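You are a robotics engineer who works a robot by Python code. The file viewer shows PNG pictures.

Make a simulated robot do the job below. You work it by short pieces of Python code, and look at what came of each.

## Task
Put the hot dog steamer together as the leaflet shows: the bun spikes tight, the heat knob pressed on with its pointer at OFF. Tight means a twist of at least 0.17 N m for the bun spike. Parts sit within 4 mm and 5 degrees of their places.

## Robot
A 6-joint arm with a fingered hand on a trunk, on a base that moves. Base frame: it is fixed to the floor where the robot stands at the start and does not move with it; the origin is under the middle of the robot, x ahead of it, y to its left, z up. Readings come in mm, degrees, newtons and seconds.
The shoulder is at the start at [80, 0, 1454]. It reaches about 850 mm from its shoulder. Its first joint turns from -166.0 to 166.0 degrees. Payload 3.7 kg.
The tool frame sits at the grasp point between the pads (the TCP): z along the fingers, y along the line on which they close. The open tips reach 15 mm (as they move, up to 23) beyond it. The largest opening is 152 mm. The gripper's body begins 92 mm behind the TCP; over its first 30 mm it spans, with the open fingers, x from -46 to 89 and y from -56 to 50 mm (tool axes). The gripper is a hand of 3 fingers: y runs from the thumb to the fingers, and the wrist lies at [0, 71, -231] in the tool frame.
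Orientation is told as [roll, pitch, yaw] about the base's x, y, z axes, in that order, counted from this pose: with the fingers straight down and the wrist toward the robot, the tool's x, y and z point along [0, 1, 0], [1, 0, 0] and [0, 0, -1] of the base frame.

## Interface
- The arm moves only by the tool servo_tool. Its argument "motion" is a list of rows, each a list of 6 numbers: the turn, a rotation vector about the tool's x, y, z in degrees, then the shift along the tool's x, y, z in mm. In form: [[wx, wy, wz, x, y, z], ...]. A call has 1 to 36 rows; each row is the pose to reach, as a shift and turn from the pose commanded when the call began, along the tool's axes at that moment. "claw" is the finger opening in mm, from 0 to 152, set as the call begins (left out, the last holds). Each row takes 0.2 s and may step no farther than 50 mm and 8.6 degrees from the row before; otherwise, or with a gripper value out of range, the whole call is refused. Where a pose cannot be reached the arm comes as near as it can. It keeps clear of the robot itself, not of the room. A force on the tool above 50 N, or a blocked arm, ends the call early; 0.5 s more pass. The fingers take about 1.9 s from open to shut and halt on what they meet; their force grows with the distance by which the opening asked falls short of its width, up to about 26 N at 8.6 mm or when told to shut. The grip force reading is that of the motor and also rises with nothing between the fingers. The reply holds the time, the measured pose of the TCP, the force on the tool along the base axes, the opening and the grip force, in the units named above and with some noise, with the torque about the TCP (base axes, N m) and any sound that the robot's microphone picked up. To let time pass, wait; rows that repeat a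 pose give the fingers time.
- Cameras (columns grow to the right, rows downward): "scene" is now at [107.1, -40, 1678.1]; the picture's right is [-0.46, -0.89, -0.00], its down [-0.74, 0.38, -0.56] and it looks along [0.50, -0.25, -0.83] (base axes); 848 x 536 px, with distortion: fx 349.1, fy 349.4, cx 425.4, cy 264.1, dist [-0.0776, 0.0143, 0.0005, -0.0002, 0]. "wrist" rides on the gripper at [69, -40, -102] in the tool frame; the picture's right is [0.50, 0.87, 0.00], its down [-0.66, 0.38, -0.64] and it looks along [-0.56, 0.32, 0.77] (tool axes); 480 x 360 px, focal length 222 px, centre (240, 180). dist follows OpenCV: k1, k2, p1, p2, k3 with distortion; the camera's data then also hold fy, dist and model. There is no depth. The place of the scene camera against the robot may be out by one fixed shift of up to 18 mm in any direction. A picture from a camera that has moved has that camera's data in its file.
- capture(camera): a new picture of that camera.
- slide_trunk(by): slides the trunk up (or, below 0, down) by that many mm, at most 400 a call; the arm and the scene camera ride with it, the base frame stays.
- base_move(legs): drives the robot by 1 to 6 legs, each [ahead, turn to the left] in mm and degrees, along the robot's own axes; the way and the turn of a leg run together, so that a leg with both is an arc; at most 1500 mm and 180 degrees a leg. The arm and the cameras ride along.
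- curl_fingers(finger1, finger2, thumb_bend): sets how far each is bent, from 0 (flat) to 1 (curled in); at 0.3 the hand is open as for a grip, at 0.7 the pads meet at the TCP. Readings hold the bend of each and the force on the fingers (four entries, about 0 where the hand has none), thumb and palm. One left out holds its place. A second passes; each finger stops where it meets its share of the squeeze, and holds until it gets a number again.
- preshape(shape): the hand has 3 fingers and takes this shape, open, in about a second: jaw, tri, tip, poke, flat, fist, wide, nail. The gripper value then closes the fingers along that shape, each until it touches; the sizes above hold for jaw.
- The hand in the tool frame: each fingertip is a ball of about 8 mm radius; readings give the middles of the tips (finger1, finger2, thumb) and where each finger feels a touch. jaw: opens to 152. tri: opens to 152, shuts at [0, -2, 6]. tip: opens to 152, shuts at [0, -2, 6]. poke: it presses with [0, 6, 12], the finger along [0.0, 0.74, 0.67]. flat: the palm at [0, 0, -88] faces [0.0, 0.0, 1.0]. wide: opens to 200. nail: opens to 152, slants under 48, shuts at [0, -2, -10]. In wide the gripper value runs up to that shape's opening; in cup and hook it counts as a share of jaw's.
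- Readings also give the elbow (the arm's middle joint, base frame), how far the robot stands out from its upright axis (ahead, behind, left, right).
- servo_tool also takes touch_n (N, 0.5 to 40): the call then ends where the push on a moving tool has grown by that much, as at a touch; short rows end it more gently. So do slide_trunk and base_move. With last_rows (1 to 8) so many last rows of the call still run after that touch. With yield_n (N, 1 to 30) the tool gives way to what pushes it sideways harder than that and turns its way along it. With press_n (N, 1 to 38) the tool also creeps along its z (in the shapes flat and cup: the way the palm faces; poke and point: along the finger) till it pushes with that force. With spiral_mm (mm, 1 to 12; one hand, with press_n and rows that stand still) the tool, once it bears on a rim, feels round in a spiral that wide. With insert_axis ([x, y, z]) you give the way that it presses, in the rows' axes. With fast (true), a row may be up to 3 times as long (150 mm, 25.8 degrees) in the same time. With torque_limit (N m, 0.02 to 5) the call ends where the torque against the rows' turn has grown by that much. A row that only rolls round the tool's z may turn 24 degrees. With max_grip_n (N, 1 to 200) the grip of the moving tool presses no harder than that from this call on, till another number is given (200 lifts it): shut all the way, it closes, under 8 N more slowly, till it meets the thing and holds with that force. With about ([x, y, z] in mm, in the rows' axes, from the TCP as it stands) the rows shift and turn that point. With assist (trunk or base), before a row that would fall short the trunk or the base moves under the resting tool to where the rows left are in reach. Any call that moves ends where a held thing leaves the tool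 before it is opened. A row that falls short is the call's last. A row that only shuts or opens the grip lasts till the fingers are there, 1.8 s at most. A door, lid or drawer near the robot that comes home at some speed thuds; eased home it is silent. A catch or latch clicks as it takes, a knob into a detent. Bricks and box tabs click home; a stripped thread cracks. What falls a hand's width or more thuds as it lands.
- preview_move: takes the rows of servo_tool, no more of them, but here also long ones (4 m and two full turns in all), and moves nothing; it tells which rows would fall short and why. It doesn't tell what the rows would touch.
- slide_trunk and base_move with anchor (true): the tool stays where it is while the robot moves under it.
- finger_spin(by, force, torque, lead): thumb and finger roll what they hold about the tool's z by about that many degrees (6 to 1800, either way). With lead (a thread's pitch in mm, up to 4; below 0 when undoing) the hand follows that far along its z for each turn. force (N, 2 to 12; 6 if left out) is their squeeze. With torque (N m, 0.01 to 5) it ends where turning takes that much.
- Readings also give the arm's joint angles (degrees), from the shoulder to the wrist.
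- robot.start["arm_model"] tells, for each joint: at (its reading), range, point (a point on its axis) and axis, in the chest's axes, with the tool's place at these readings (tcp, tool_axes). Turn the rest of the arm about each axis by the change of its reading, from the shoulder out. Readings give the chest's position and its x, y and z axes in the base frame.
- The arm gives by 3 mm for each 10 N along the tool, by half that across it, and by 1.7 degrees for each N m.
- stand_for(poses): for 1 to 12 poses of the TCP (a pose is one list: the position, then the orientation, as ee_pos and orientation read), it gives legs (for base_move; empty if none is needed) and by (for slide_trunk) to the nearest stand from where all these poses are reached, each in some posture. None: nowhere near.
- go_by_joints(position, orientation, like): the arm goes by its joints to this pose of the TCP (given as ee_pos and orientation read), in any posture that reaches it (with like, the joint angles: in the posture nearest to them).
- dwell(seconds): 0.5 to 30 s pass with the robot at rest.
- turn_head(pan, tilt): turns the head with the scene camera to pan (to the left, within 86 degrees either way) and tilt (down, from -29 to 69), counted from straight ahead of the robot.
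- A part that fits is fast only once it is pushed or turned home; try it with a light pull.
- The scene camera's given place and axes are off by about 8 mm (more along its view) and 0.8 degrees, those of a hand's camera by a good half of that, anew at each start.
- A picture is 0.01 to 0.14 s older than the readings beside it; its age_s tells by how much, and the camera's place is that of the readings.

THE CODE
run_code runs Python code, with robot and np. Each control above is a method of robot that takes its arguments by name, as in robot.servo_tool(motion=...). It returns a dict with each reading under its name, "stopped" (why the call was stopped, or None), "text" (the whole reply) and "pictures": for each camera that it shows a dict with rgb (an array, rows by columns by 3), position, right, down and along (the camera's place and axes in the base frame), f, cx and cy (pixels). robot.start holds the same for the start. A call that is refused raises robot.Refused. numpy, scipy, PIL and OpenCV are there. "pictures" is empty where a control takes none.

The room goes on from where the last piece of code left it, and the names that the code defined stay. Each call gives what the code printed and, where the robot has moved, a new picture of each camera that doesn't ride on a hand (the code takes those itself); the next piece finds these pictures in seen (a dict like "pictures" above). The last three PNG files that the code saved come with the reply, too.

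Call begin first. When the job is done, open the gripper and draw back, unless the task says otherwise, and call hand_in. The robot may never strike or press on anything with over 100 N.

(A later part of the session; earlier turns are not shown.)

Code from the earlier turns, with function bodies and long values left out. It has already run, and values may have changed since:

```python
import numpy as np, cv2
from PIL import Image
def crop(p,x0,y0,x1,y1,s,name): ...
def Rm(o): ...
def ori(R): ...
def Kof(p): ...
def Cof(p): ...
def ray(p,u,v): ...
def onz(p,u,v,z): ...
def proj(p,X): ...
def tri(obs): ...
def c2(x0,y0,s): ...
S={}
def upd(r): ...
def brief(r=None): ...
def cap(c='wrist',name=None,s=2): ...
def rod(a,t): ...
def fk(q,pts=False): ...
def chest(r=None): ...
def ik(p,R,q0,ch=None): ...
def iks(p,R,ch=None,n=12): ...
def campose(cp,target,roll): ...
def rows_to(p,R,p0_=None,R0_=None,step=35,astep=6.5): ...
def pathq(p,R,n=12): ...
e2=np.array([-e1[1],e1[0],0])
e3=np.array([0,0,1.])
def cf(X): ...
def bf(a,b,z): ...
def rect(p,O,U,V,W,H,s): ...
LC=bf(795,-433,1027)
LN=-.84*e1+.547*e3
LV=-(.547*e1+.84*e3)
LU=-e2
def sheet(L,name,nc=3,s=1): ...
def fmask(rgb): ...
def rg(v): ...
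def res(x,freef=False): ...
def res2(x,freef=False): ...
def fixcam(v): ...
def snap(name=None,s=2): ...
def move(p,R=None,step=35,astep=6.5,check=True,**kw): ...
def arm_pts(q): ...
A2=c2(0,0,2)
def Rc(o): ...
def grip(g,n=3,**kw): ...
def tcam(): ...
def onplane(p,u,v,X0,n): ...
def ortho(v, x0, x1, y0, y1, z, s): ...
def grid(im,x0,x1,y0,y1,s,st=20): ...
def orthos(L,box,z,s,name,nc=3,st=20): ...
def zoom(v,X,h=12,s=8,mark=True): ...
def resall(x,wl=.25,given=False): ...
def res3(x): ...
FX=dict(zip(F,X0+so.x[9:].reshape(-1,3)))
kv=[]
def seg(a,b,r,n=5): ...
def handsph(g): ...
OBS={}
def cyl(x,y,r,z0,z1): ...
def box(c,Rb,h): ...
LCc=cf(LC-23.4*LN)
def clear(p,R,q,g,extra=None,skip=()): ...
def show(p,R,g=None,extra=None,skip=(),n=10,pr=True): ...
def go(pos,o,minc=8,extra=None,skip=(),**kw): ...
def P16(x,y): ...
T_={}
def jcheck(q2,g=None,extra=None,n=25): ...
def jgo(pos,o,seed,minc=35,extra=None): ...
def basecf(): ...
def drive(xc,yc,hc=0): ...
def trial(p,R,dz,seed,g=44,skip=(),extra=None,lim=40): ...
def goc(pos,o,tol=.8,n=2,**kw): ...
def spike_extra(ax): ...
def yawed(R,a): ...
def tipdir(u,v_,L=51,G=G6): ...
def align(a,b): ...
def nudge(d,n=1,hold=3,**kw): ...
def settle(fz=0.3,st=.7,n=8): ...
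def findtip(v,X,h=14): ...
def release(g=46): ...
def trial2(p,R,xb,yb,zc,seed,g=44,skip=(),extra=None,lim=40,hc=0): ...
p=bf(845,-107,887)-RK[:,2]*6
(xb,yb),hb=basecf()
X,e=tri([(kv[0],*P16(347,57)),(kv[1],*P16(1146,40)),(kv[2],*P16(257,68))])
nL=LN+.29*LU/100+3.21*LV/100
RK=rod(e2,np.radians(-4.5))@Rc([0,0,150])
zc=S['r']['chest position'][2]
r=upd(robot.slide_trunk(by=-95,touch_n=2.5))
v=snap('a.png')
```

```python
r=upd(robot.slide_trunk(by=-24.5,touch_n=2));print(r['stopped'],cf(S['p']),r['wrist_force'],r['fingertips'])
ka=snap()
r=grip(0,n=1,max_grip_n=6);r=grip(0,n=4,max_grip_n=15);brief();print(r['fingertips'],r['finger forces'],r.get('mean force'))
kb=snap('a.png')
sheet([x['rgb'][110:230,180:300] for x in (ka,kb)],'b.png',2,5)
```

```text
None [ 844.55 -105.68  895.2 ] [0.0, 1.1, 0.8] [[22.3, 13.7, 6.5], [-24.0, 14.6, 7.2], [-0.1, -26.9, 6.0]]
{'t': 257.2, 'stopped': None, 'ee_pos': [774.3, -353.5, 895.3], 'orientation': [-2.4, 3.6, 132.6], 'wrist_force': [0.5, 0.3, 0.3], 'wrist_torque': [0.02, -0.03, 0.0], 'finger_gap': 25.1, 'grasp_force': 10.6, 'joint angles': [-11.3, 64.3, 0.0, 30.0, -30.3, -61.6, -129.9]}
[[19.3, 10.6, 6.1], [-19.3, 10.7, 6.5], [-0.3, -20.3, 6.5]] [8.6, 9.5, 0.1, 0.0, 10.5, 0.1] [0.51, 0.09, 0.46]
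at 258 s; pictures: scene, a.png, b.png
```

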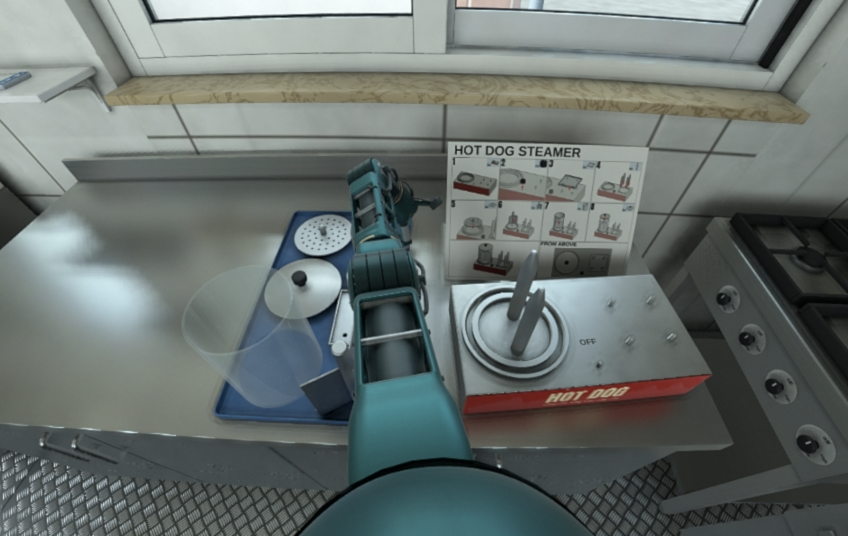

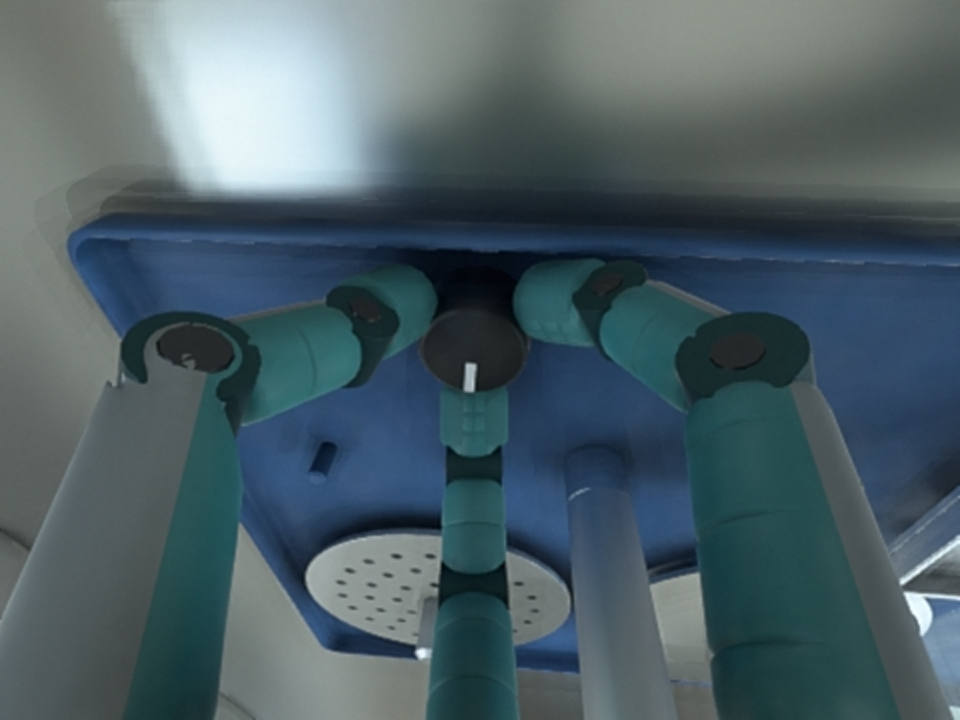

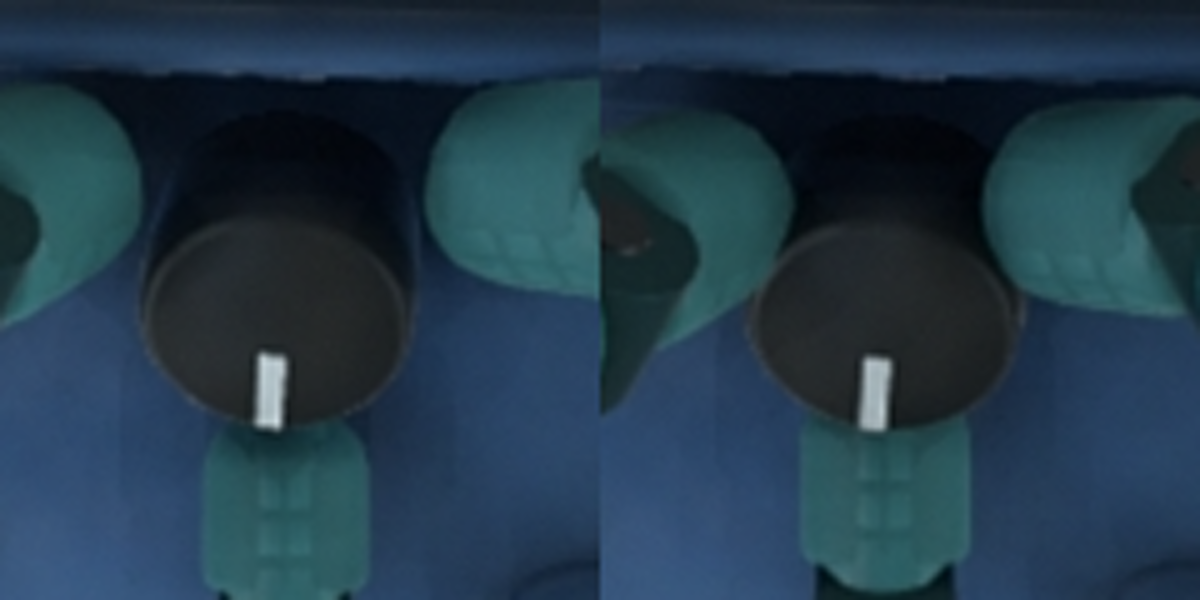

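```python
r=upd(robot.slide_trunk(by=60,touch_n=4));print(r['stopped'])
r=upd(robot.slide_trunk(by=165));print(r['stopped'],r['trunk travel left (down, up)'])
kc=snap();brief()
# knob frame in tool: rectify on the top plane as it was at the grasp
kk=dict(kc);kk['tp']=kb['tp'];kk['tR']=kb['tR'];fixcam(kk)
orthos([kb,kk],(820,870,-132,-82),893,10,'b.png',2,10)
print(cf(kb['tp']))
```

```text
None
None [-836.0, 4.0]
{'t': 265.3, 'stopped': None, 'ee_pos': [773.2, -352.5, 1118.7], 'orientation': [-2.4, 3.6, 132.6], 'wrist_force': [0.9, 0.0, -0.4], 'wrist_torque': [0.04, -0.01, -0.01], 'finger_gap': 25.5, 'grasp_force': 10.6, 'joint angles': [-11.3, 64.4, 0.0, 30.0, -30.3, -61.7, -129.9]}
[ 844.58 -105.78  895.3 ]
at 265 s; pictures: scene, b.png
```

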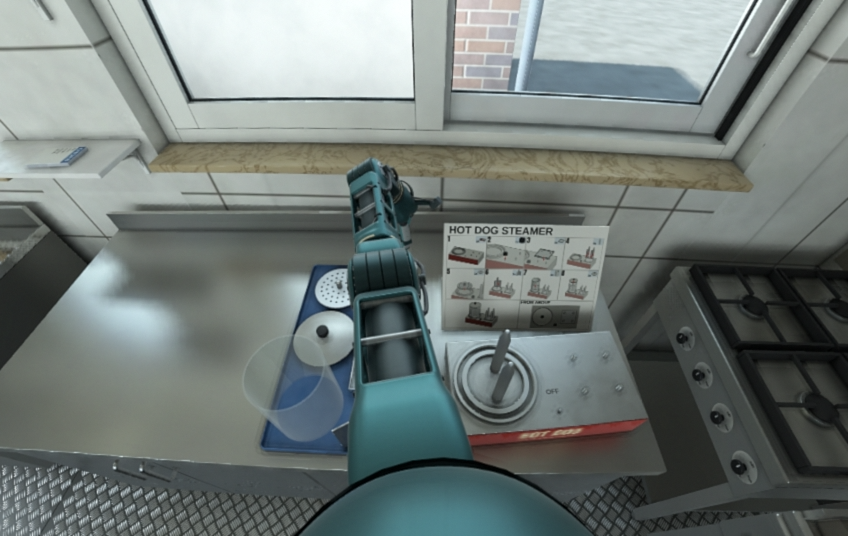

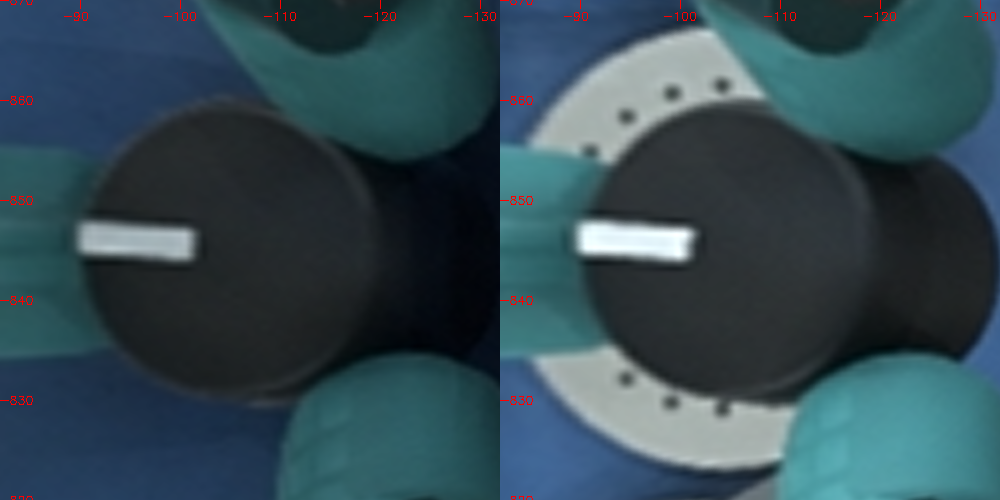

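```python
RG1=kb['tR'].copy()
KT=RG1.T@(bf(844.9,-105.2,893)-kb['tp']);KA=RG1.T@np.array([0,0,-1.]);KPD=RG1.T@bf(np.cos(np.radians(86)),np.sin(np.radians(86)),0)
EK=np.array([np.r_[KT+KA*9,15]])
def lean(az,t): 
    a=np.radians(az);return rod(np.cross(bf(np.cos(a),np.sin(a),0),e3),np.radians(t))
go((760,-130,1190),lean(10,12)@RG1,extra=EK)
go((600,-400,1200),lean(-25,15)@yawed(RG1,-35),extra=EK)
go((520,-500,1150),lean(-40,12)@yawed(RG1,-55),extra=EK)
go((490,-485,1070),yawed(RG1,-70),extra=EK)
RP=yawed(RG1,-80.6)
def tcp_for(Xc,R,pt): return cf(bf(*Xc)-R@pt)
go(tcp_for((480.8,-469.3,1020),RP,KT+KA*21),RP,extra=EK)
v=snap('a.png');brief();kd=v
Image.fromarray(zoom(v,FX['sh'],25,10)).save('b.png')
```

```text
err 0.0 q [-11, 40, 0, 96, -26, -87, -145] dq 14 {}
err 0.0 q [20, 25, 0, 128, -30, -101, -150] dq 6 {}
err 0.0 q [36, 20, 0, 124, -32, -97, -143] dq 2 {}
err 0.0 q [35, 17, 0, 111, -39, -102, -131] dq 2 {}
err 0.0 q [33, 15, 0, 108, -44, -105, -119] dq 1 {}
{'t': 273.3, 'stopped': None, 'ee_pos': [318.1, -592.0, 1042.1], 'orientation': [-2.2, 3.9, 51.9], 'wrist_force': [-0.5, -1.0, 0.2], 'wrist_torque': [0.0, -0.03, 0.0], 'finger_gap': 25.1, 'grasp_force': 10.6, 'joint angles': [32.3, 15.0, 0.0, 108.2, -44.6, -105.4, -119.1]}
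at 273 s; pictures: scene, a.png, b.png
```

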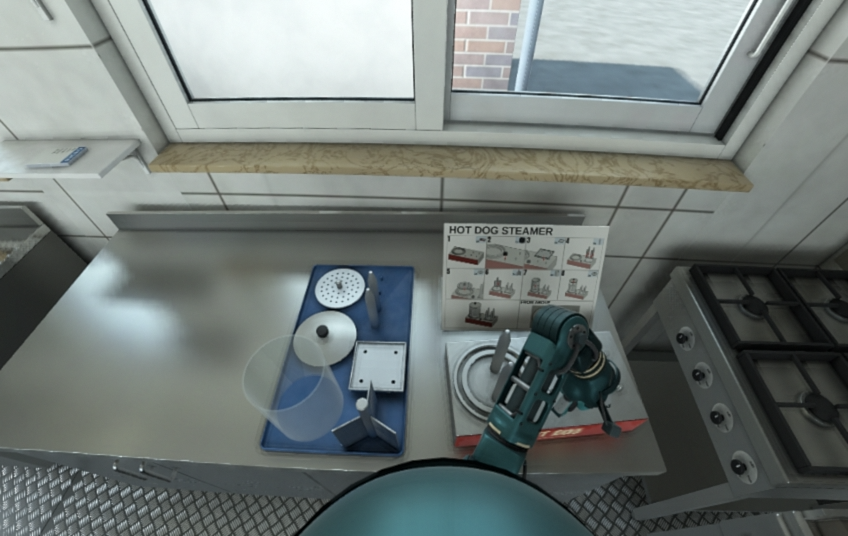

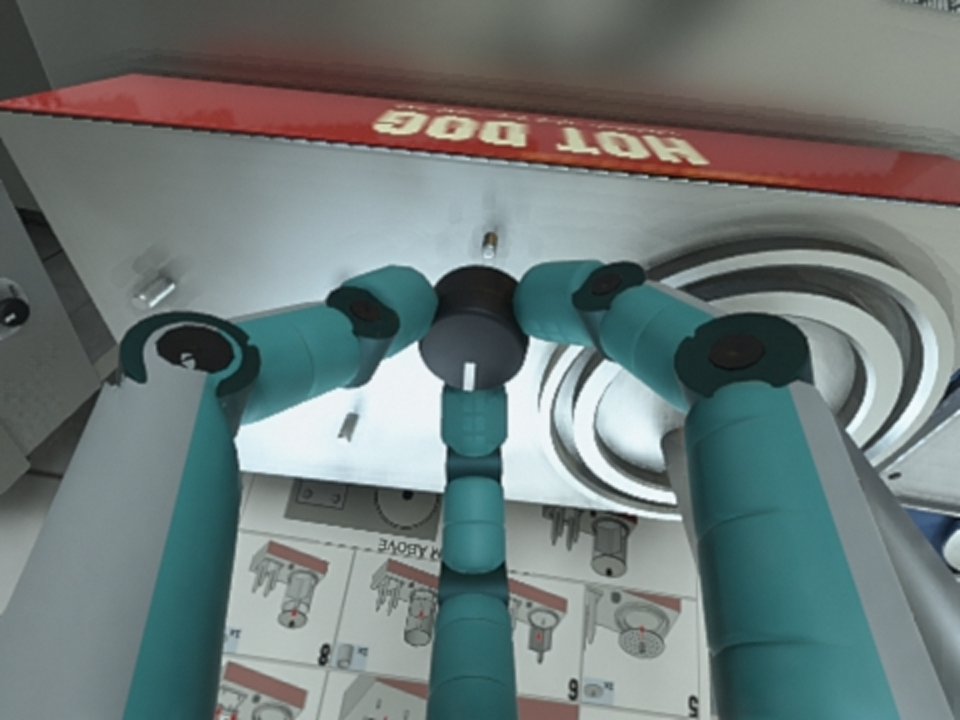

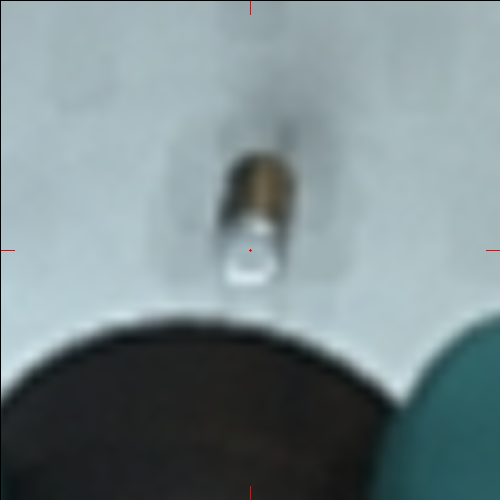

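```python
uv=proj(v,FX['sh'])[0]+[.2,.7];sh=onz(v,*uv,978);kb_=v['tp']+v['tR']@(KT+KA*21);print(cf(sh),cf(kb_))
d=sh-kb_;d[2]=0
nudge(d+[0,0,-36],n=4,hold=2);print(cf(S['p']))
r=nudge([0,0,-20],n=16,hold=0,touch_n=3);print(cf(S['p']),r['wrist_force']);print(r['text'][:200])
v=snap('a.png');print(S['r']['mean force'],cf(S['p']))
```

```text
[ 481.3  -469.08  978.  ] [ 481.08 -470.09 1018.8 ]
[ 477.69 -466.92 1006.4 ]
STOPPED stopped in row 10: the force on the tool changed by as much as was asked; the commanded pose now lies on the row's line, as far along as the tool got
[ 478.41 -466.9   999.1 ] [0.0, 0.6, 1.0]
t: 277.5
ee_pos: [316.9, -588.6, 999.1]
orientation: [-2.5, 3.7, 51.9]
wrist_force: [0.0, 0.6, 1.0]
wrist_torque: [0.01, 0.01, -0.02]
finger_gap: 26.2
grasp_force: 12.5
shape: tip
bend: [0.63, 0.63, 0
[0.22, -0.14, 0.68] [ 478.41 -466.9   999.1 ]
at 278 s; pictures: scene, a.png
```

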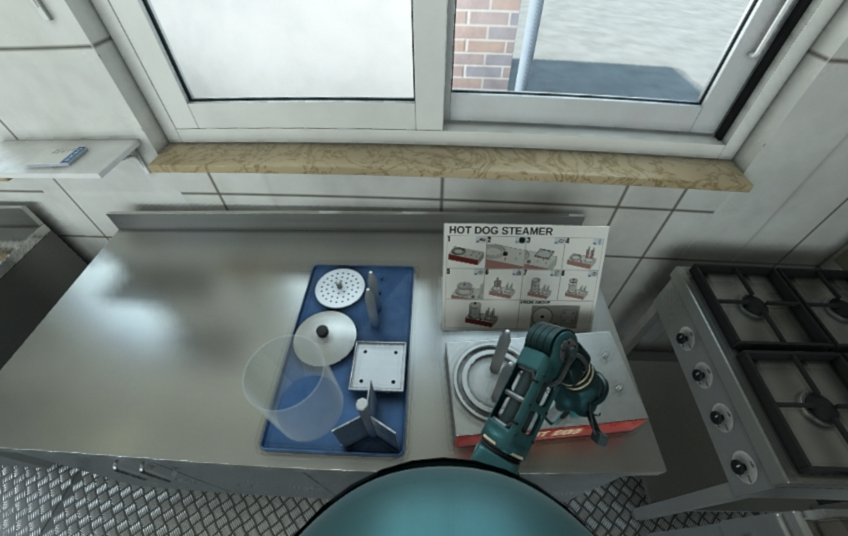

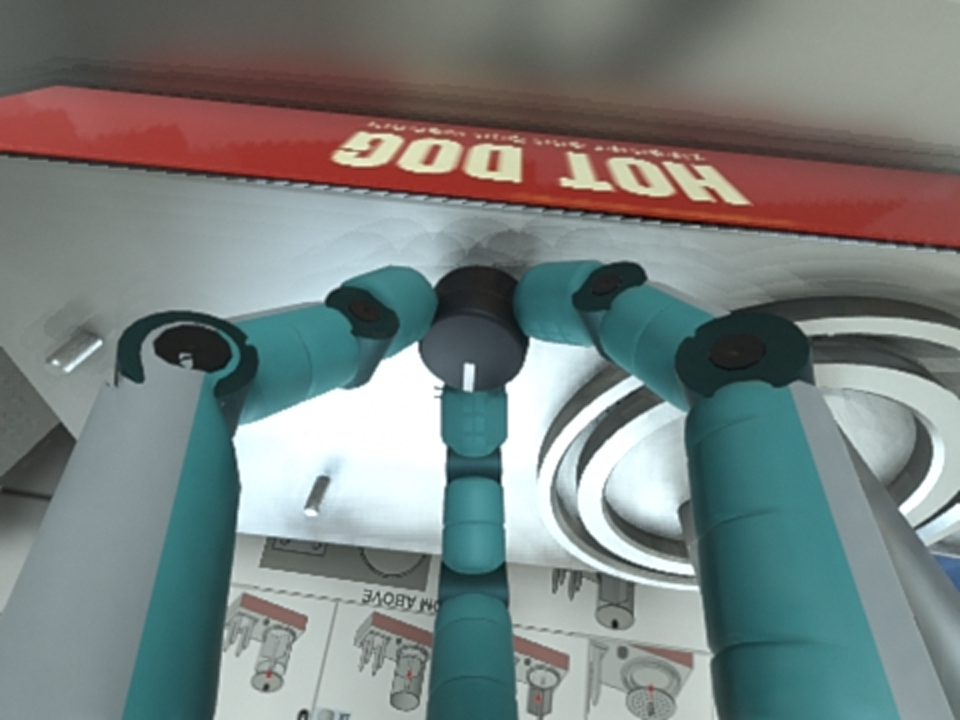

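```python
print(proj(v,FX['FL'])*2,proj(v,FX['BL'])*2, cf(v['tp']+v['tR']@(KT+KA*21)))
r=grip(0,n=3,max_grip_n=26);print(r['grasp_force'],r['finger forces'])
dn=(S['R'].T@np.array([0,0,-1.])).tolist()
r=upd(robot.servo_tool(motion=[[0]*6]*3,press_n=14,spiral_mm=3,insert_axis=dn));print(r['text'])
print(cf(S['p']))
v=snap('a.png')
```

```text
[[268.36 392.51]] [[309.84 510.89]] [ 479.06 -467.18  975.8 ]
18.2 [15.5, 15.8, 0.0, 0.0, 18.0, 0.1]
t: 285.6
ee_pos: [318.9, -591.5, 983.9]
orientation: [-4.7, 3.9, 51.4]
wrist_force: [-0.9, 1.9, 4.5]
mean force: [0.23, 0.21, 5.05]
wrist_torque: [-0.09, -0.03, 0.01]
finger_gap: 27.1
grasp_force: 25.8
shape: tip
bend: [0.63, 0.64, 0.63]
finger forces: [23.8, 25.2, 0.1, 0.0, 27.8, 0.0]
fingertips: [[19.5, 10.5, 5.7], [-17.0, 10.1, 4.6], [0.1, -18.8, 4.4]]
touch: [[14.4, 8.3, 5.1], [-12.4, 8.0, 5.7], [0.0, -15.1, 6.2]]
joint angles: [32.5, 10.6, 0.0, 100.8, -42.4, -95.3, -108.9]
elbow: [190.3, -324.2, 1144.4]
joints allow a turn about the tool's z of: [30.0, -60.0]
the tool went since the first touch: [2.0, -2.3, -12.7]
trunk travel left (down, up): [-836.0, 4.0]
robot x, y, heading: [48.7, -222.5, -16.2]
stands out: [435.0, 268.0, 304.0, 338.0]
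chest position: [46.9, -226.5, 1476.8]
chest axes: [[0.9608, -0.2774, 0.0005], [0.2774, 0.9608, -0.0005], [-0.0003, 0.0006, 1.0]]
head pan, tilt: [0.0, 48.0]
heard: snap
stopped in row 3: it sank and bears again, or is held from two sides; the commanded pose is now the measured one
[ 481.19 -469.07  983.9 ]
at 286 s; pictures: scene, a.png
```

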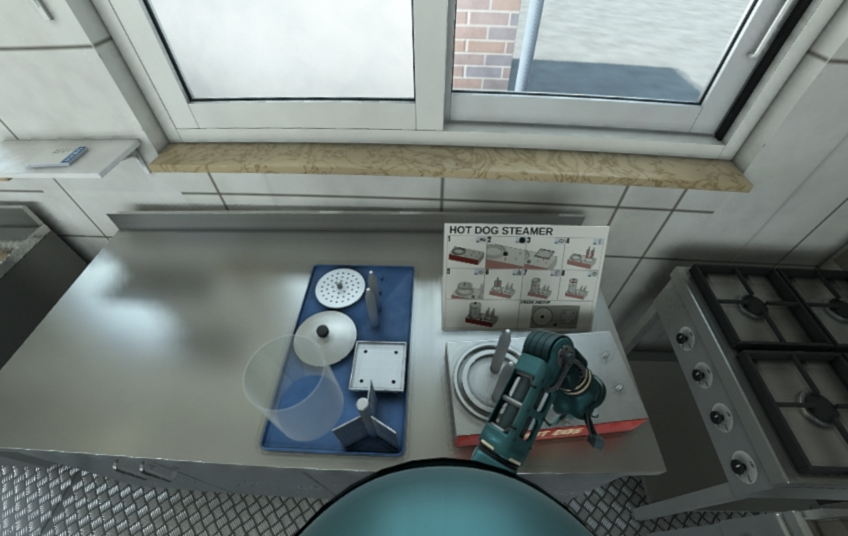

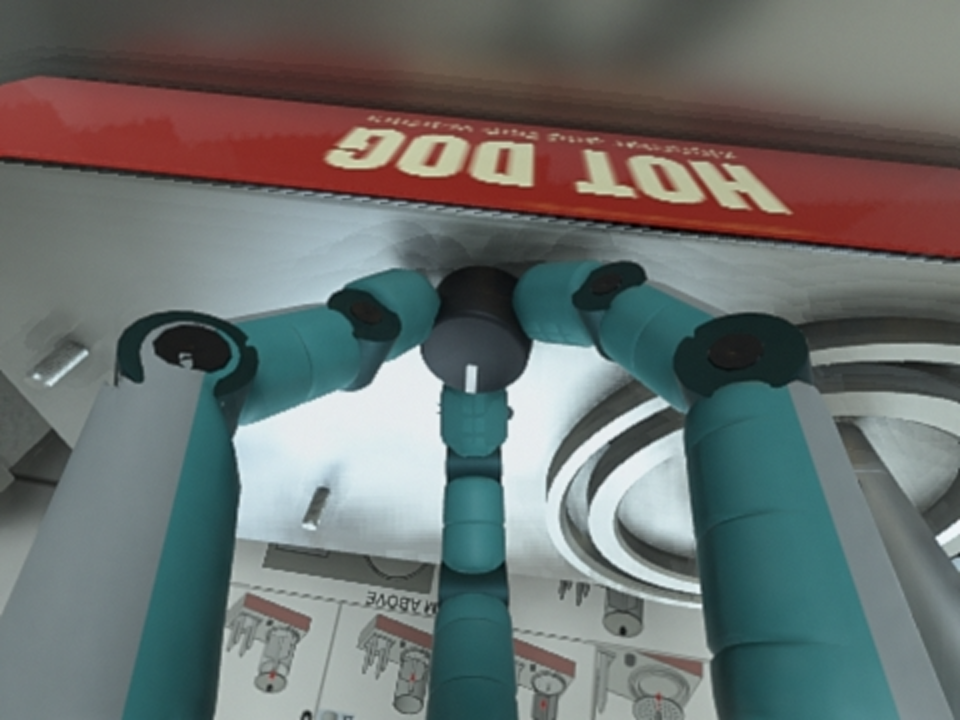

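```python
for k in range(6):
    r=nudge([0,0,1.0]);print(cf(S['p']),r['mean force'],r['wrist_torque'])
    if r['mean force'][2]<-2: break
nudge([0,0,-1])
grip(0,n=2,max_grip_n=3);grip(48,n=4)
nudge([0,0,30],n=3,hold=0);grip(90)
go((500,-490,1030),(0,0,85));k5=snap('a.png')
go((520,-500,1060),(0,0,115));k6=snap()
sheet([grid(ortho(v_,450,550,-510,-430,z,6),450,550,-510,-430,6,10) for v_ in (k5,k6) for z in (966,987)],'b.png',4)
```

```text
[ 481.19 -469.07  983.9 ] [-0.89, 2.6, 2.98] [-0.1, 0.0, -0.02]
[ 481.16 -468.97  984.  ] [-0.97, 2.55, 1.2] [-0.08, -0.02, -0.04]
[ 481.16 -468.97  984.2 ] [-1.37, 2.59, -1.54] [-0.11, -0.03, -0.01]
[ 481.16 -468.97  984.3 ] [-1.32, 2.79, -3.02] [-0.11, -0.07, -0.02]
err 0.0 q [36, 18, 0, 102, -34, -96, -131] dq 2 {'steamer': (34, 'h15')}
err 0.0 q [40, 19, 0, 107, -17, -89, -159] dq 3 {}
at 301 s; pictures: scene, a.png, b.png
```

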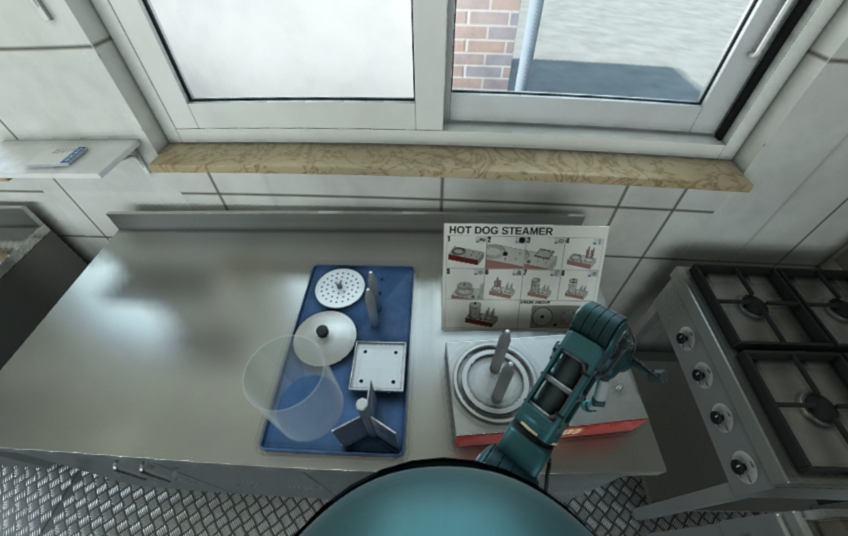

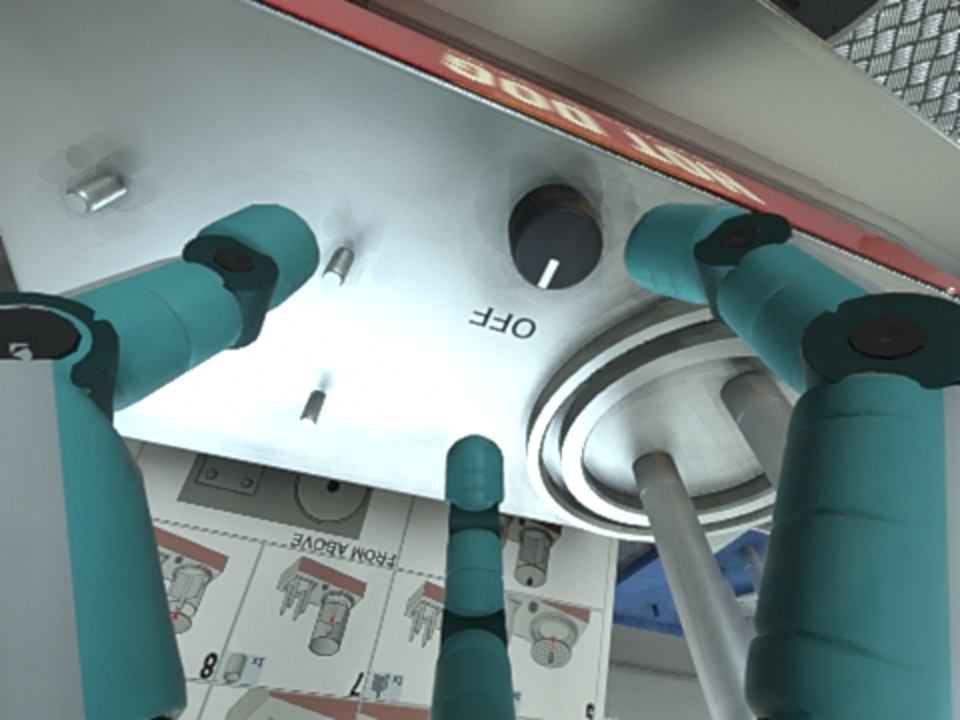

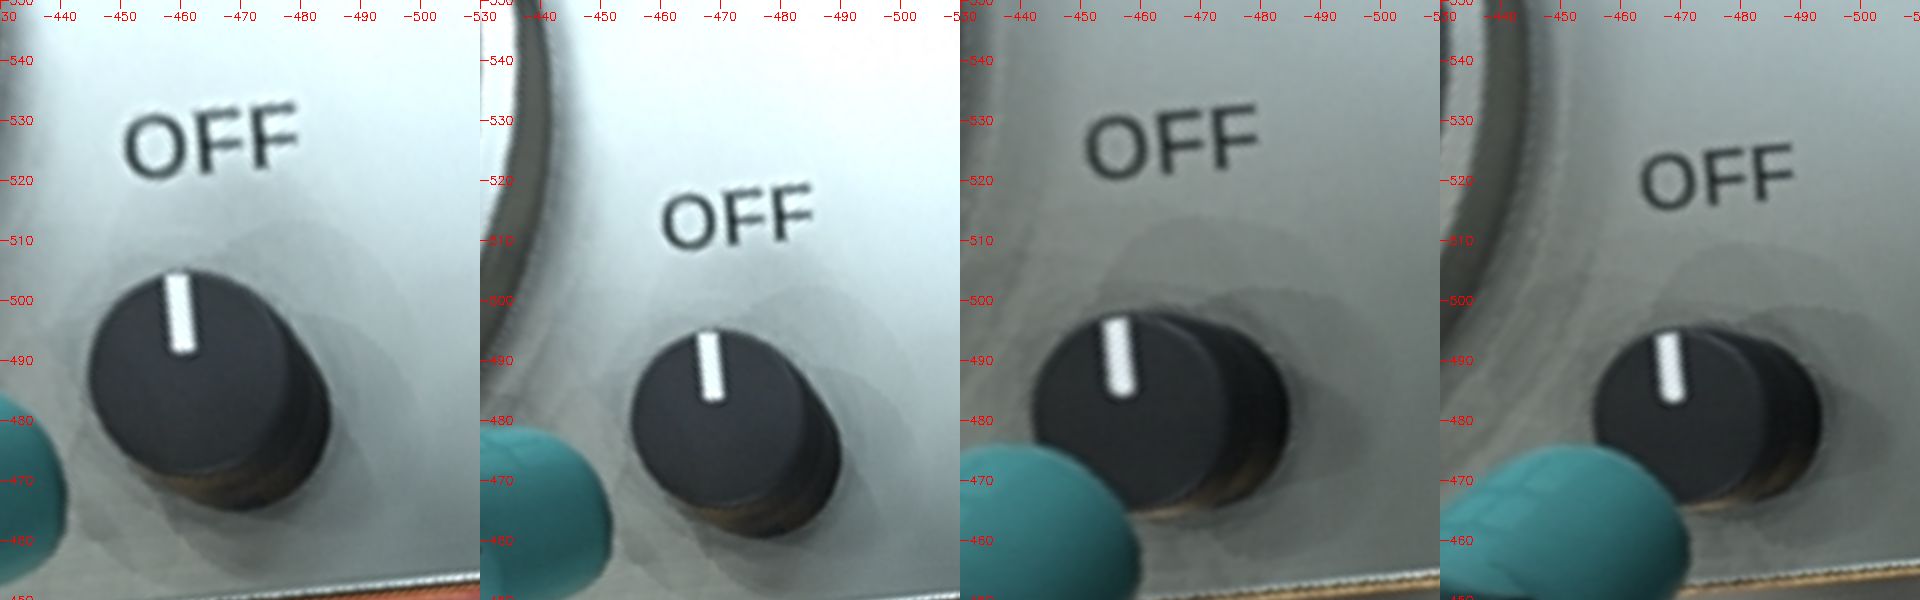

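```python
OBS['knob']=cyl(481,-469.5,16,966,987)
go((550,-520,1200),lean(-40,12)@Rc([0,0,115]))
go((660,-260,1240),lean(0,15)@Rc([0,0,150]))
jgo((660,-260,1240),lean(0,15)@Rc([0,0,-160]),[0,40,0,100,20,-100,160])
go((620,-90,1130),lean(10,5)@Rc([0,0,-125]));cv_=[snap('a.png')]
go((611,-62,1030),(0,0,-105));cv_.append(snap('b.png'))
```

```text
err 0.0 q [39, 31, 0, 119, -18, -101, -162] dq 2 {}
err 0.0 q [5, 35, 0, 125, -16, -107, -164] dq 4 {}
[  15.   35.    0.  124.   25. -106.  163.] 0.0
range [ 660. -344. 1239.] [ 775. -192. 1384.] {'w2': (89, 'arm')}
{'t': 311.8, 'stopped': None, 'ee_pos': [551.9, -445.9, 1240.2], 'orientation': [5.3, 13.9, -176.8], 'wrist_force': [-0.5, 0.5, -0.1], 'wrist_torque': [0.0, 0.01, -0.01], 'finger_gap': 89.5, 'grasp_force': 0.0, 'joint angles': [15.1, 34.9, 0.0, 123.4, 24.6, -106.3, 162.7]}
err 0.0 q [-6, 24, 0, 115, 29, -103, 147] dq 2 {}
err 0.0 q [-9, 21, 0, 96, 36, -97, 126] dq 2 {'divfin': (18, 'h30')}
at 316 s; pictures: scene, a.png, b.png
```

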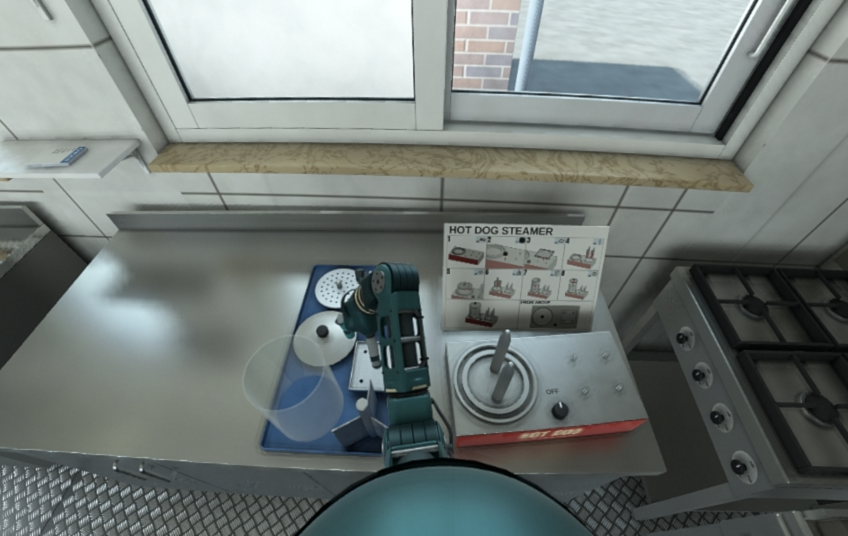

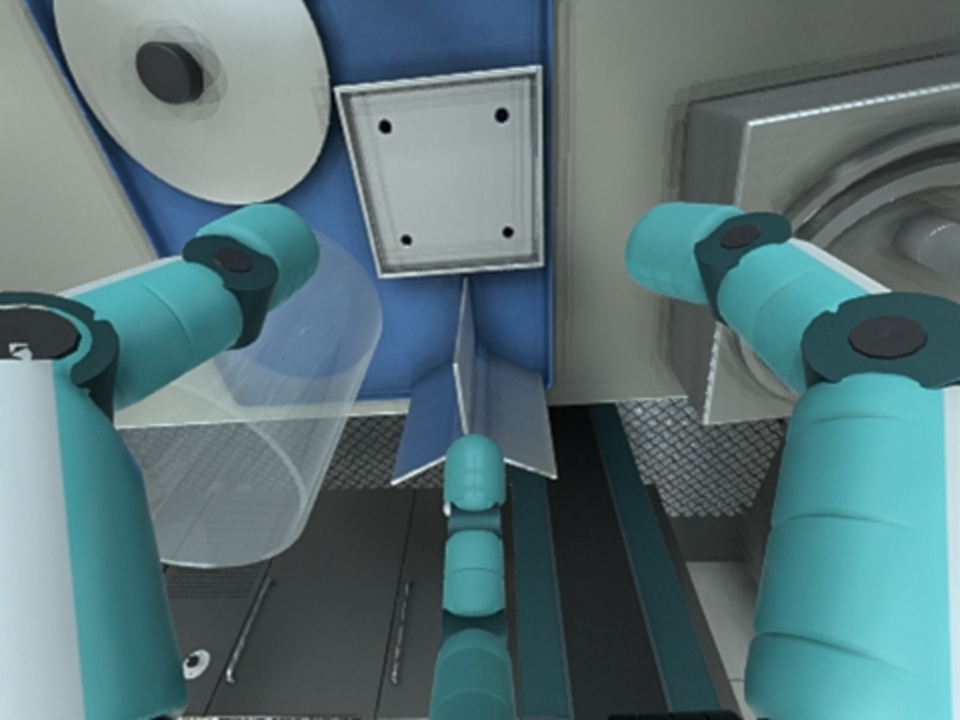

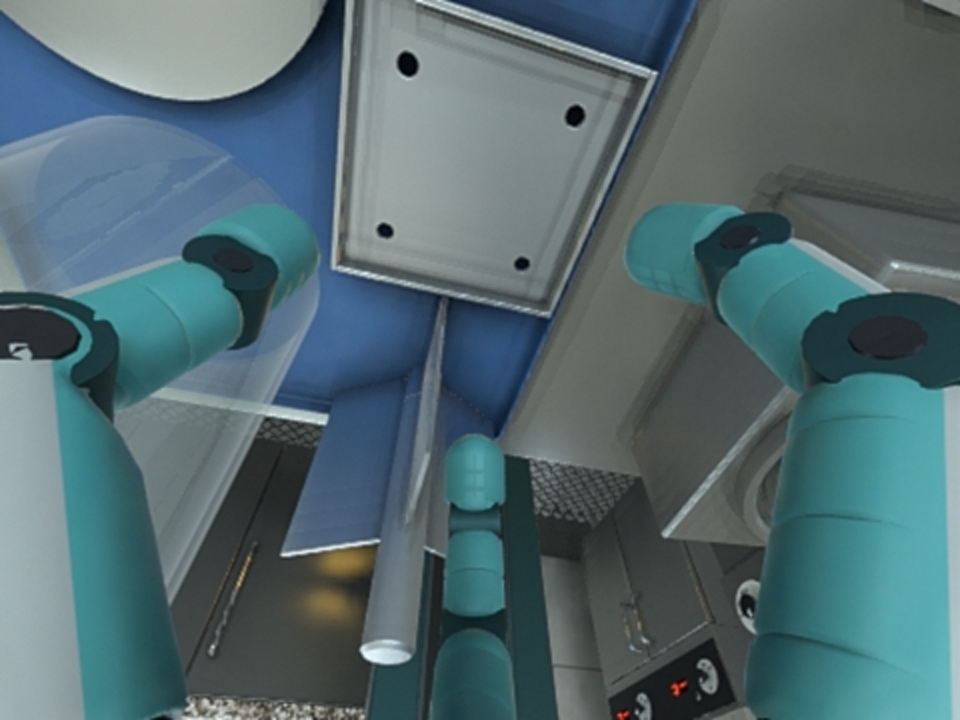

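```python
a,b=cv_
PTS={'cBR':[(a,541,66),(b,657,72),(kv[6],633,474),(kv[5],635,415)],'cFR':[(a,545,267),(b,550,317),(kv[6],702,593),(kv[5],704,552)],'cFL':[(a,378,277),(b,332,269),(kv[6],528,624)],'cBL':[(a,334,87)],
'h1':[(a,502,115),(b,575,115),(kv[6],604,502),(kv[5],598,453)],'h2':[(a,508,232),(b,522,263),(kv[6],648,569),(kv[5],644,525)],'h3':[(a,406,240),(b,385,230),(kv[6],543,592),(kv[5],526,548)],'h4':[(a,385,127),(b,407,64)],
'post':[(b,387,652),(kv[4],628,623)],'finL':[(a,391,484),(b,281,556),(kv[4],565,580)],'finR':[(a,556,478),(kv[4],706,560)],'finB':[(a,455,365),(kv[4],586,511),(kv[3],(1314-768)/1.6*2,132/1.6*2)],'lidk':[(a,163,72),(kv[4],-1,-1)]}
for n,L in PTS.items():
    if len(L)>1 and L[-1][1]>0:
        X,e=tri([(v_,*A2(x,y)) for v_,x,y in L]);T_[n]=cf(X);print(n,cf(X),e)
sheet([grid(ortho(v_,530,690,-140,20,896,4),530,690,-140,20,4,20) for v_ in (a,b)],'a.png',2)
crop(kv[6],240,215,370,320,8,'b.png')
```

```text
cBR [ 678.91 -127.57  898.06] [0.7, 0.2, 0.7, 1.1]
cFR [ 547.71 -128.47  901.4 ] [1.2, 0.4, 0.6, 1.1]
cFL [546.87   2.85 899.4 ] [0.5, 1.0, 0.3]
h1 [ 653.2  -101.9   891.76] [0.7, 0.5, 0.4, 0.7]
h2 [ 573.92 -102.12  892.09] [0.6, 0.2, 0.2, 0.7]
h3 [573.43 -22.84 892.05] [0.4, 0.4, 0.1, 0.3]
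h4 [650.93 -20.68 880.29] [0.3, 0.4]
post [ 454.84  -64.54 1057.65] [0.3, 0.1]
finL [ 424.3    -3.25 1006.51] [0.3, 0.6, 0.5]
finR [ 423.32 -129.03 1005.98] [0.6, 0.6]
finB [ 528.94  -64.18 1002.04] [0.4, 0.1, 0.4]
at 316 s; pictures: a.png, b.png
```

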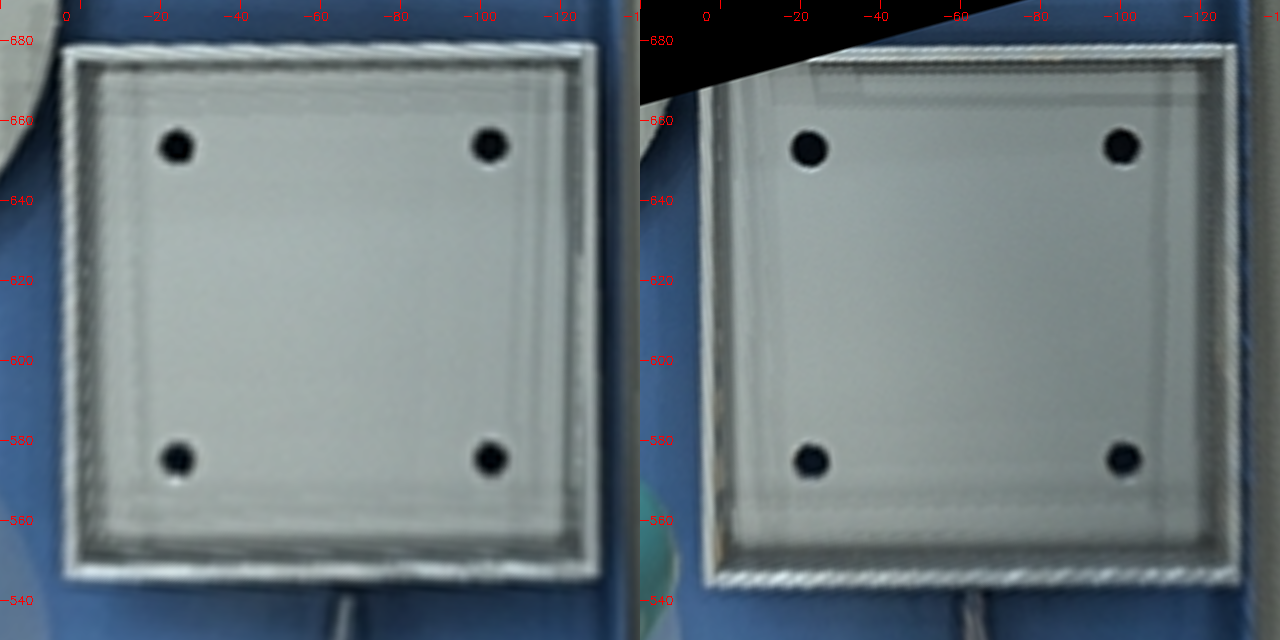

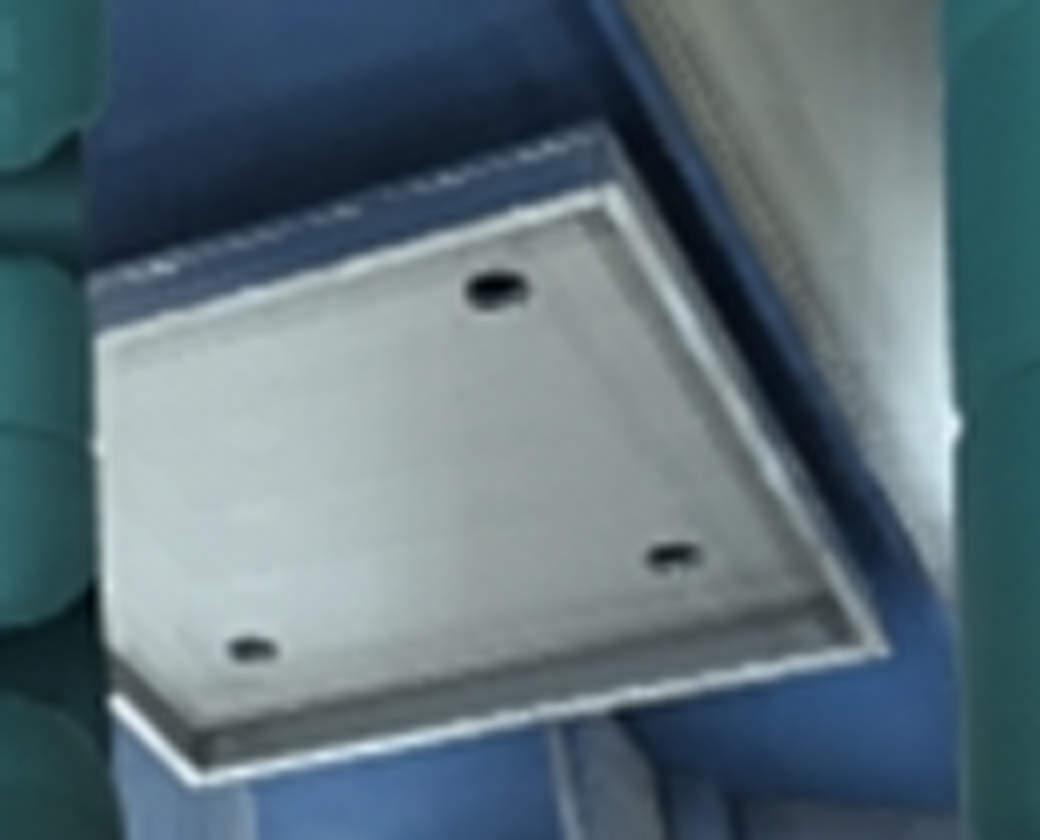

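```python
OBS['divpost']=cyl(455,-64.5,13,870,1060)
for i,a_ in enumerate((0,117,243)):
    OBS['fin%d'%i]=box(np.array([455+37*np.cos(np.radians(a_)),-64.5+37*np.sin(np.radians(a_)),940]),rod(e3,np.radians(a_)),np.array([38,3,67]))
OBS.pop('divfin',None)
OBS['lid']=cyl(692,98,84,870,895)
go((612.7,-71,1070),(0,0,-90))
r=upd(robot.preshape(shape='wide'));print(r['fingertips'],r['finger_gap'])
r=grip(172,n=4,max_grip_n=200);print(r['fingertips'],r['finger_gap'],r['bend'])
show(bf(612.7,-71,897),Rc([0,0,-90]))
v=snap('a.png')
```

```text
err 0.0 q [-7, 27, 0, 97, 43, -110, 118] dq 2 {'fin0': (31, 'h31')}
[[92.2, 53.7, -7.8], [-94.5, 53.5, -7.7], [0.3, -101.3, -5.9]] 166.4
[[81.7, 46.8, 0.3], [-82.3, 46.8, -0.2], [0.4, -94.4, -0.2]] 170.0 [0.22, 0.22, 0.19]
err 0.0 q [-7, 22, 0, 65, 40, -83, 95] dq 5 {'counter': (8, 'h15'), 'sp0': (28, 'h75'), 'glass': (31, 'h43'), 'rimR': (7, 'h31'), 'fin0': (33, 'h21'), 'lid': (17, 'h47')}
at 321 s; pictures: scene, a.png
```

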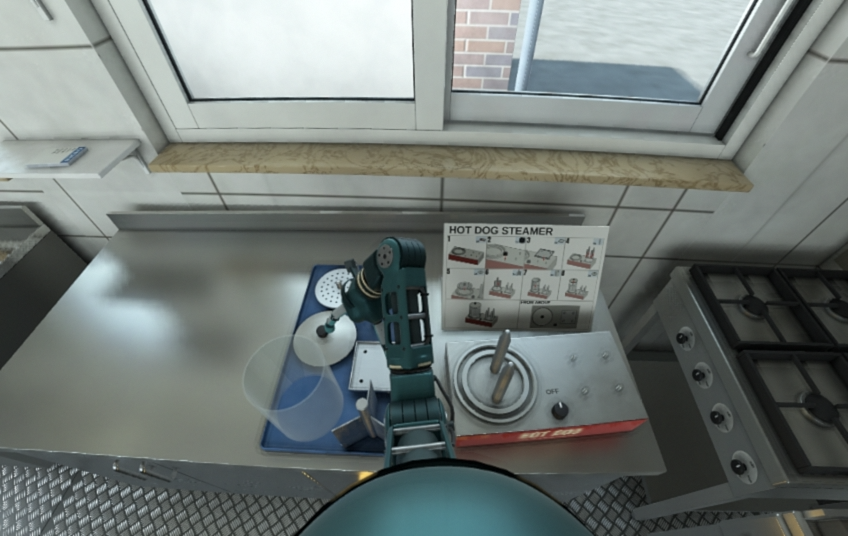

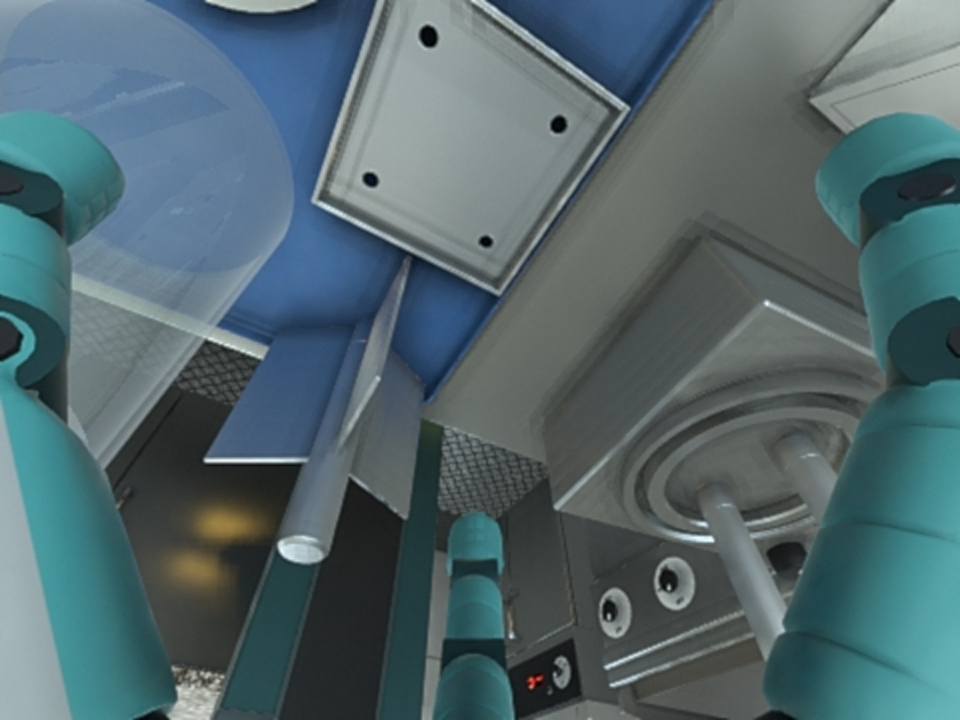

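```python
go((612.7,-71,940),(0,0,-90.2));v1=snap()
print(cf(S['p']))
go((612.7,-71,899),(0,0,-90.2),minc=0,touch_n=2.5);v2=snap('a.png');print(cf(S['p']),S['r']['fingertips'])
sheet([grid(ortho(v_,520,700,-150,30,898.5,4),520,700,-150,30,4,20) for v_ in (v1,v2)],'b.png',2)
```

```text
err 0.0 q [-7, 22, 0, 76, 40, -91, 101] dq 3 {'sp0': (29, 'h75'), 'glass': (31, 'h43'), 'fin0': (33, 'h21'), 'lid': (38, 'h47')}
[614.23 -68.98 939.9 ]
err 0.0 q [-7, 22, 0, 66, 40, -83, 95] dq 1 {'counter': (11, 'h15'), 'sp0': (27, 'h75'), 'glass': (32, 'h43'), 'rimR': (7, 'h15'), 'fin0': (32, 'h21'), 'lid': (17, 'h47')}
[611.01 -72.4  900.  ] [[81.7, 46.8, 0.3], [-82.3, 46.8, -0.2], [0.4, -94.4, -0.2]]
at 325 s; pictures: scene, a.png, b.png
```

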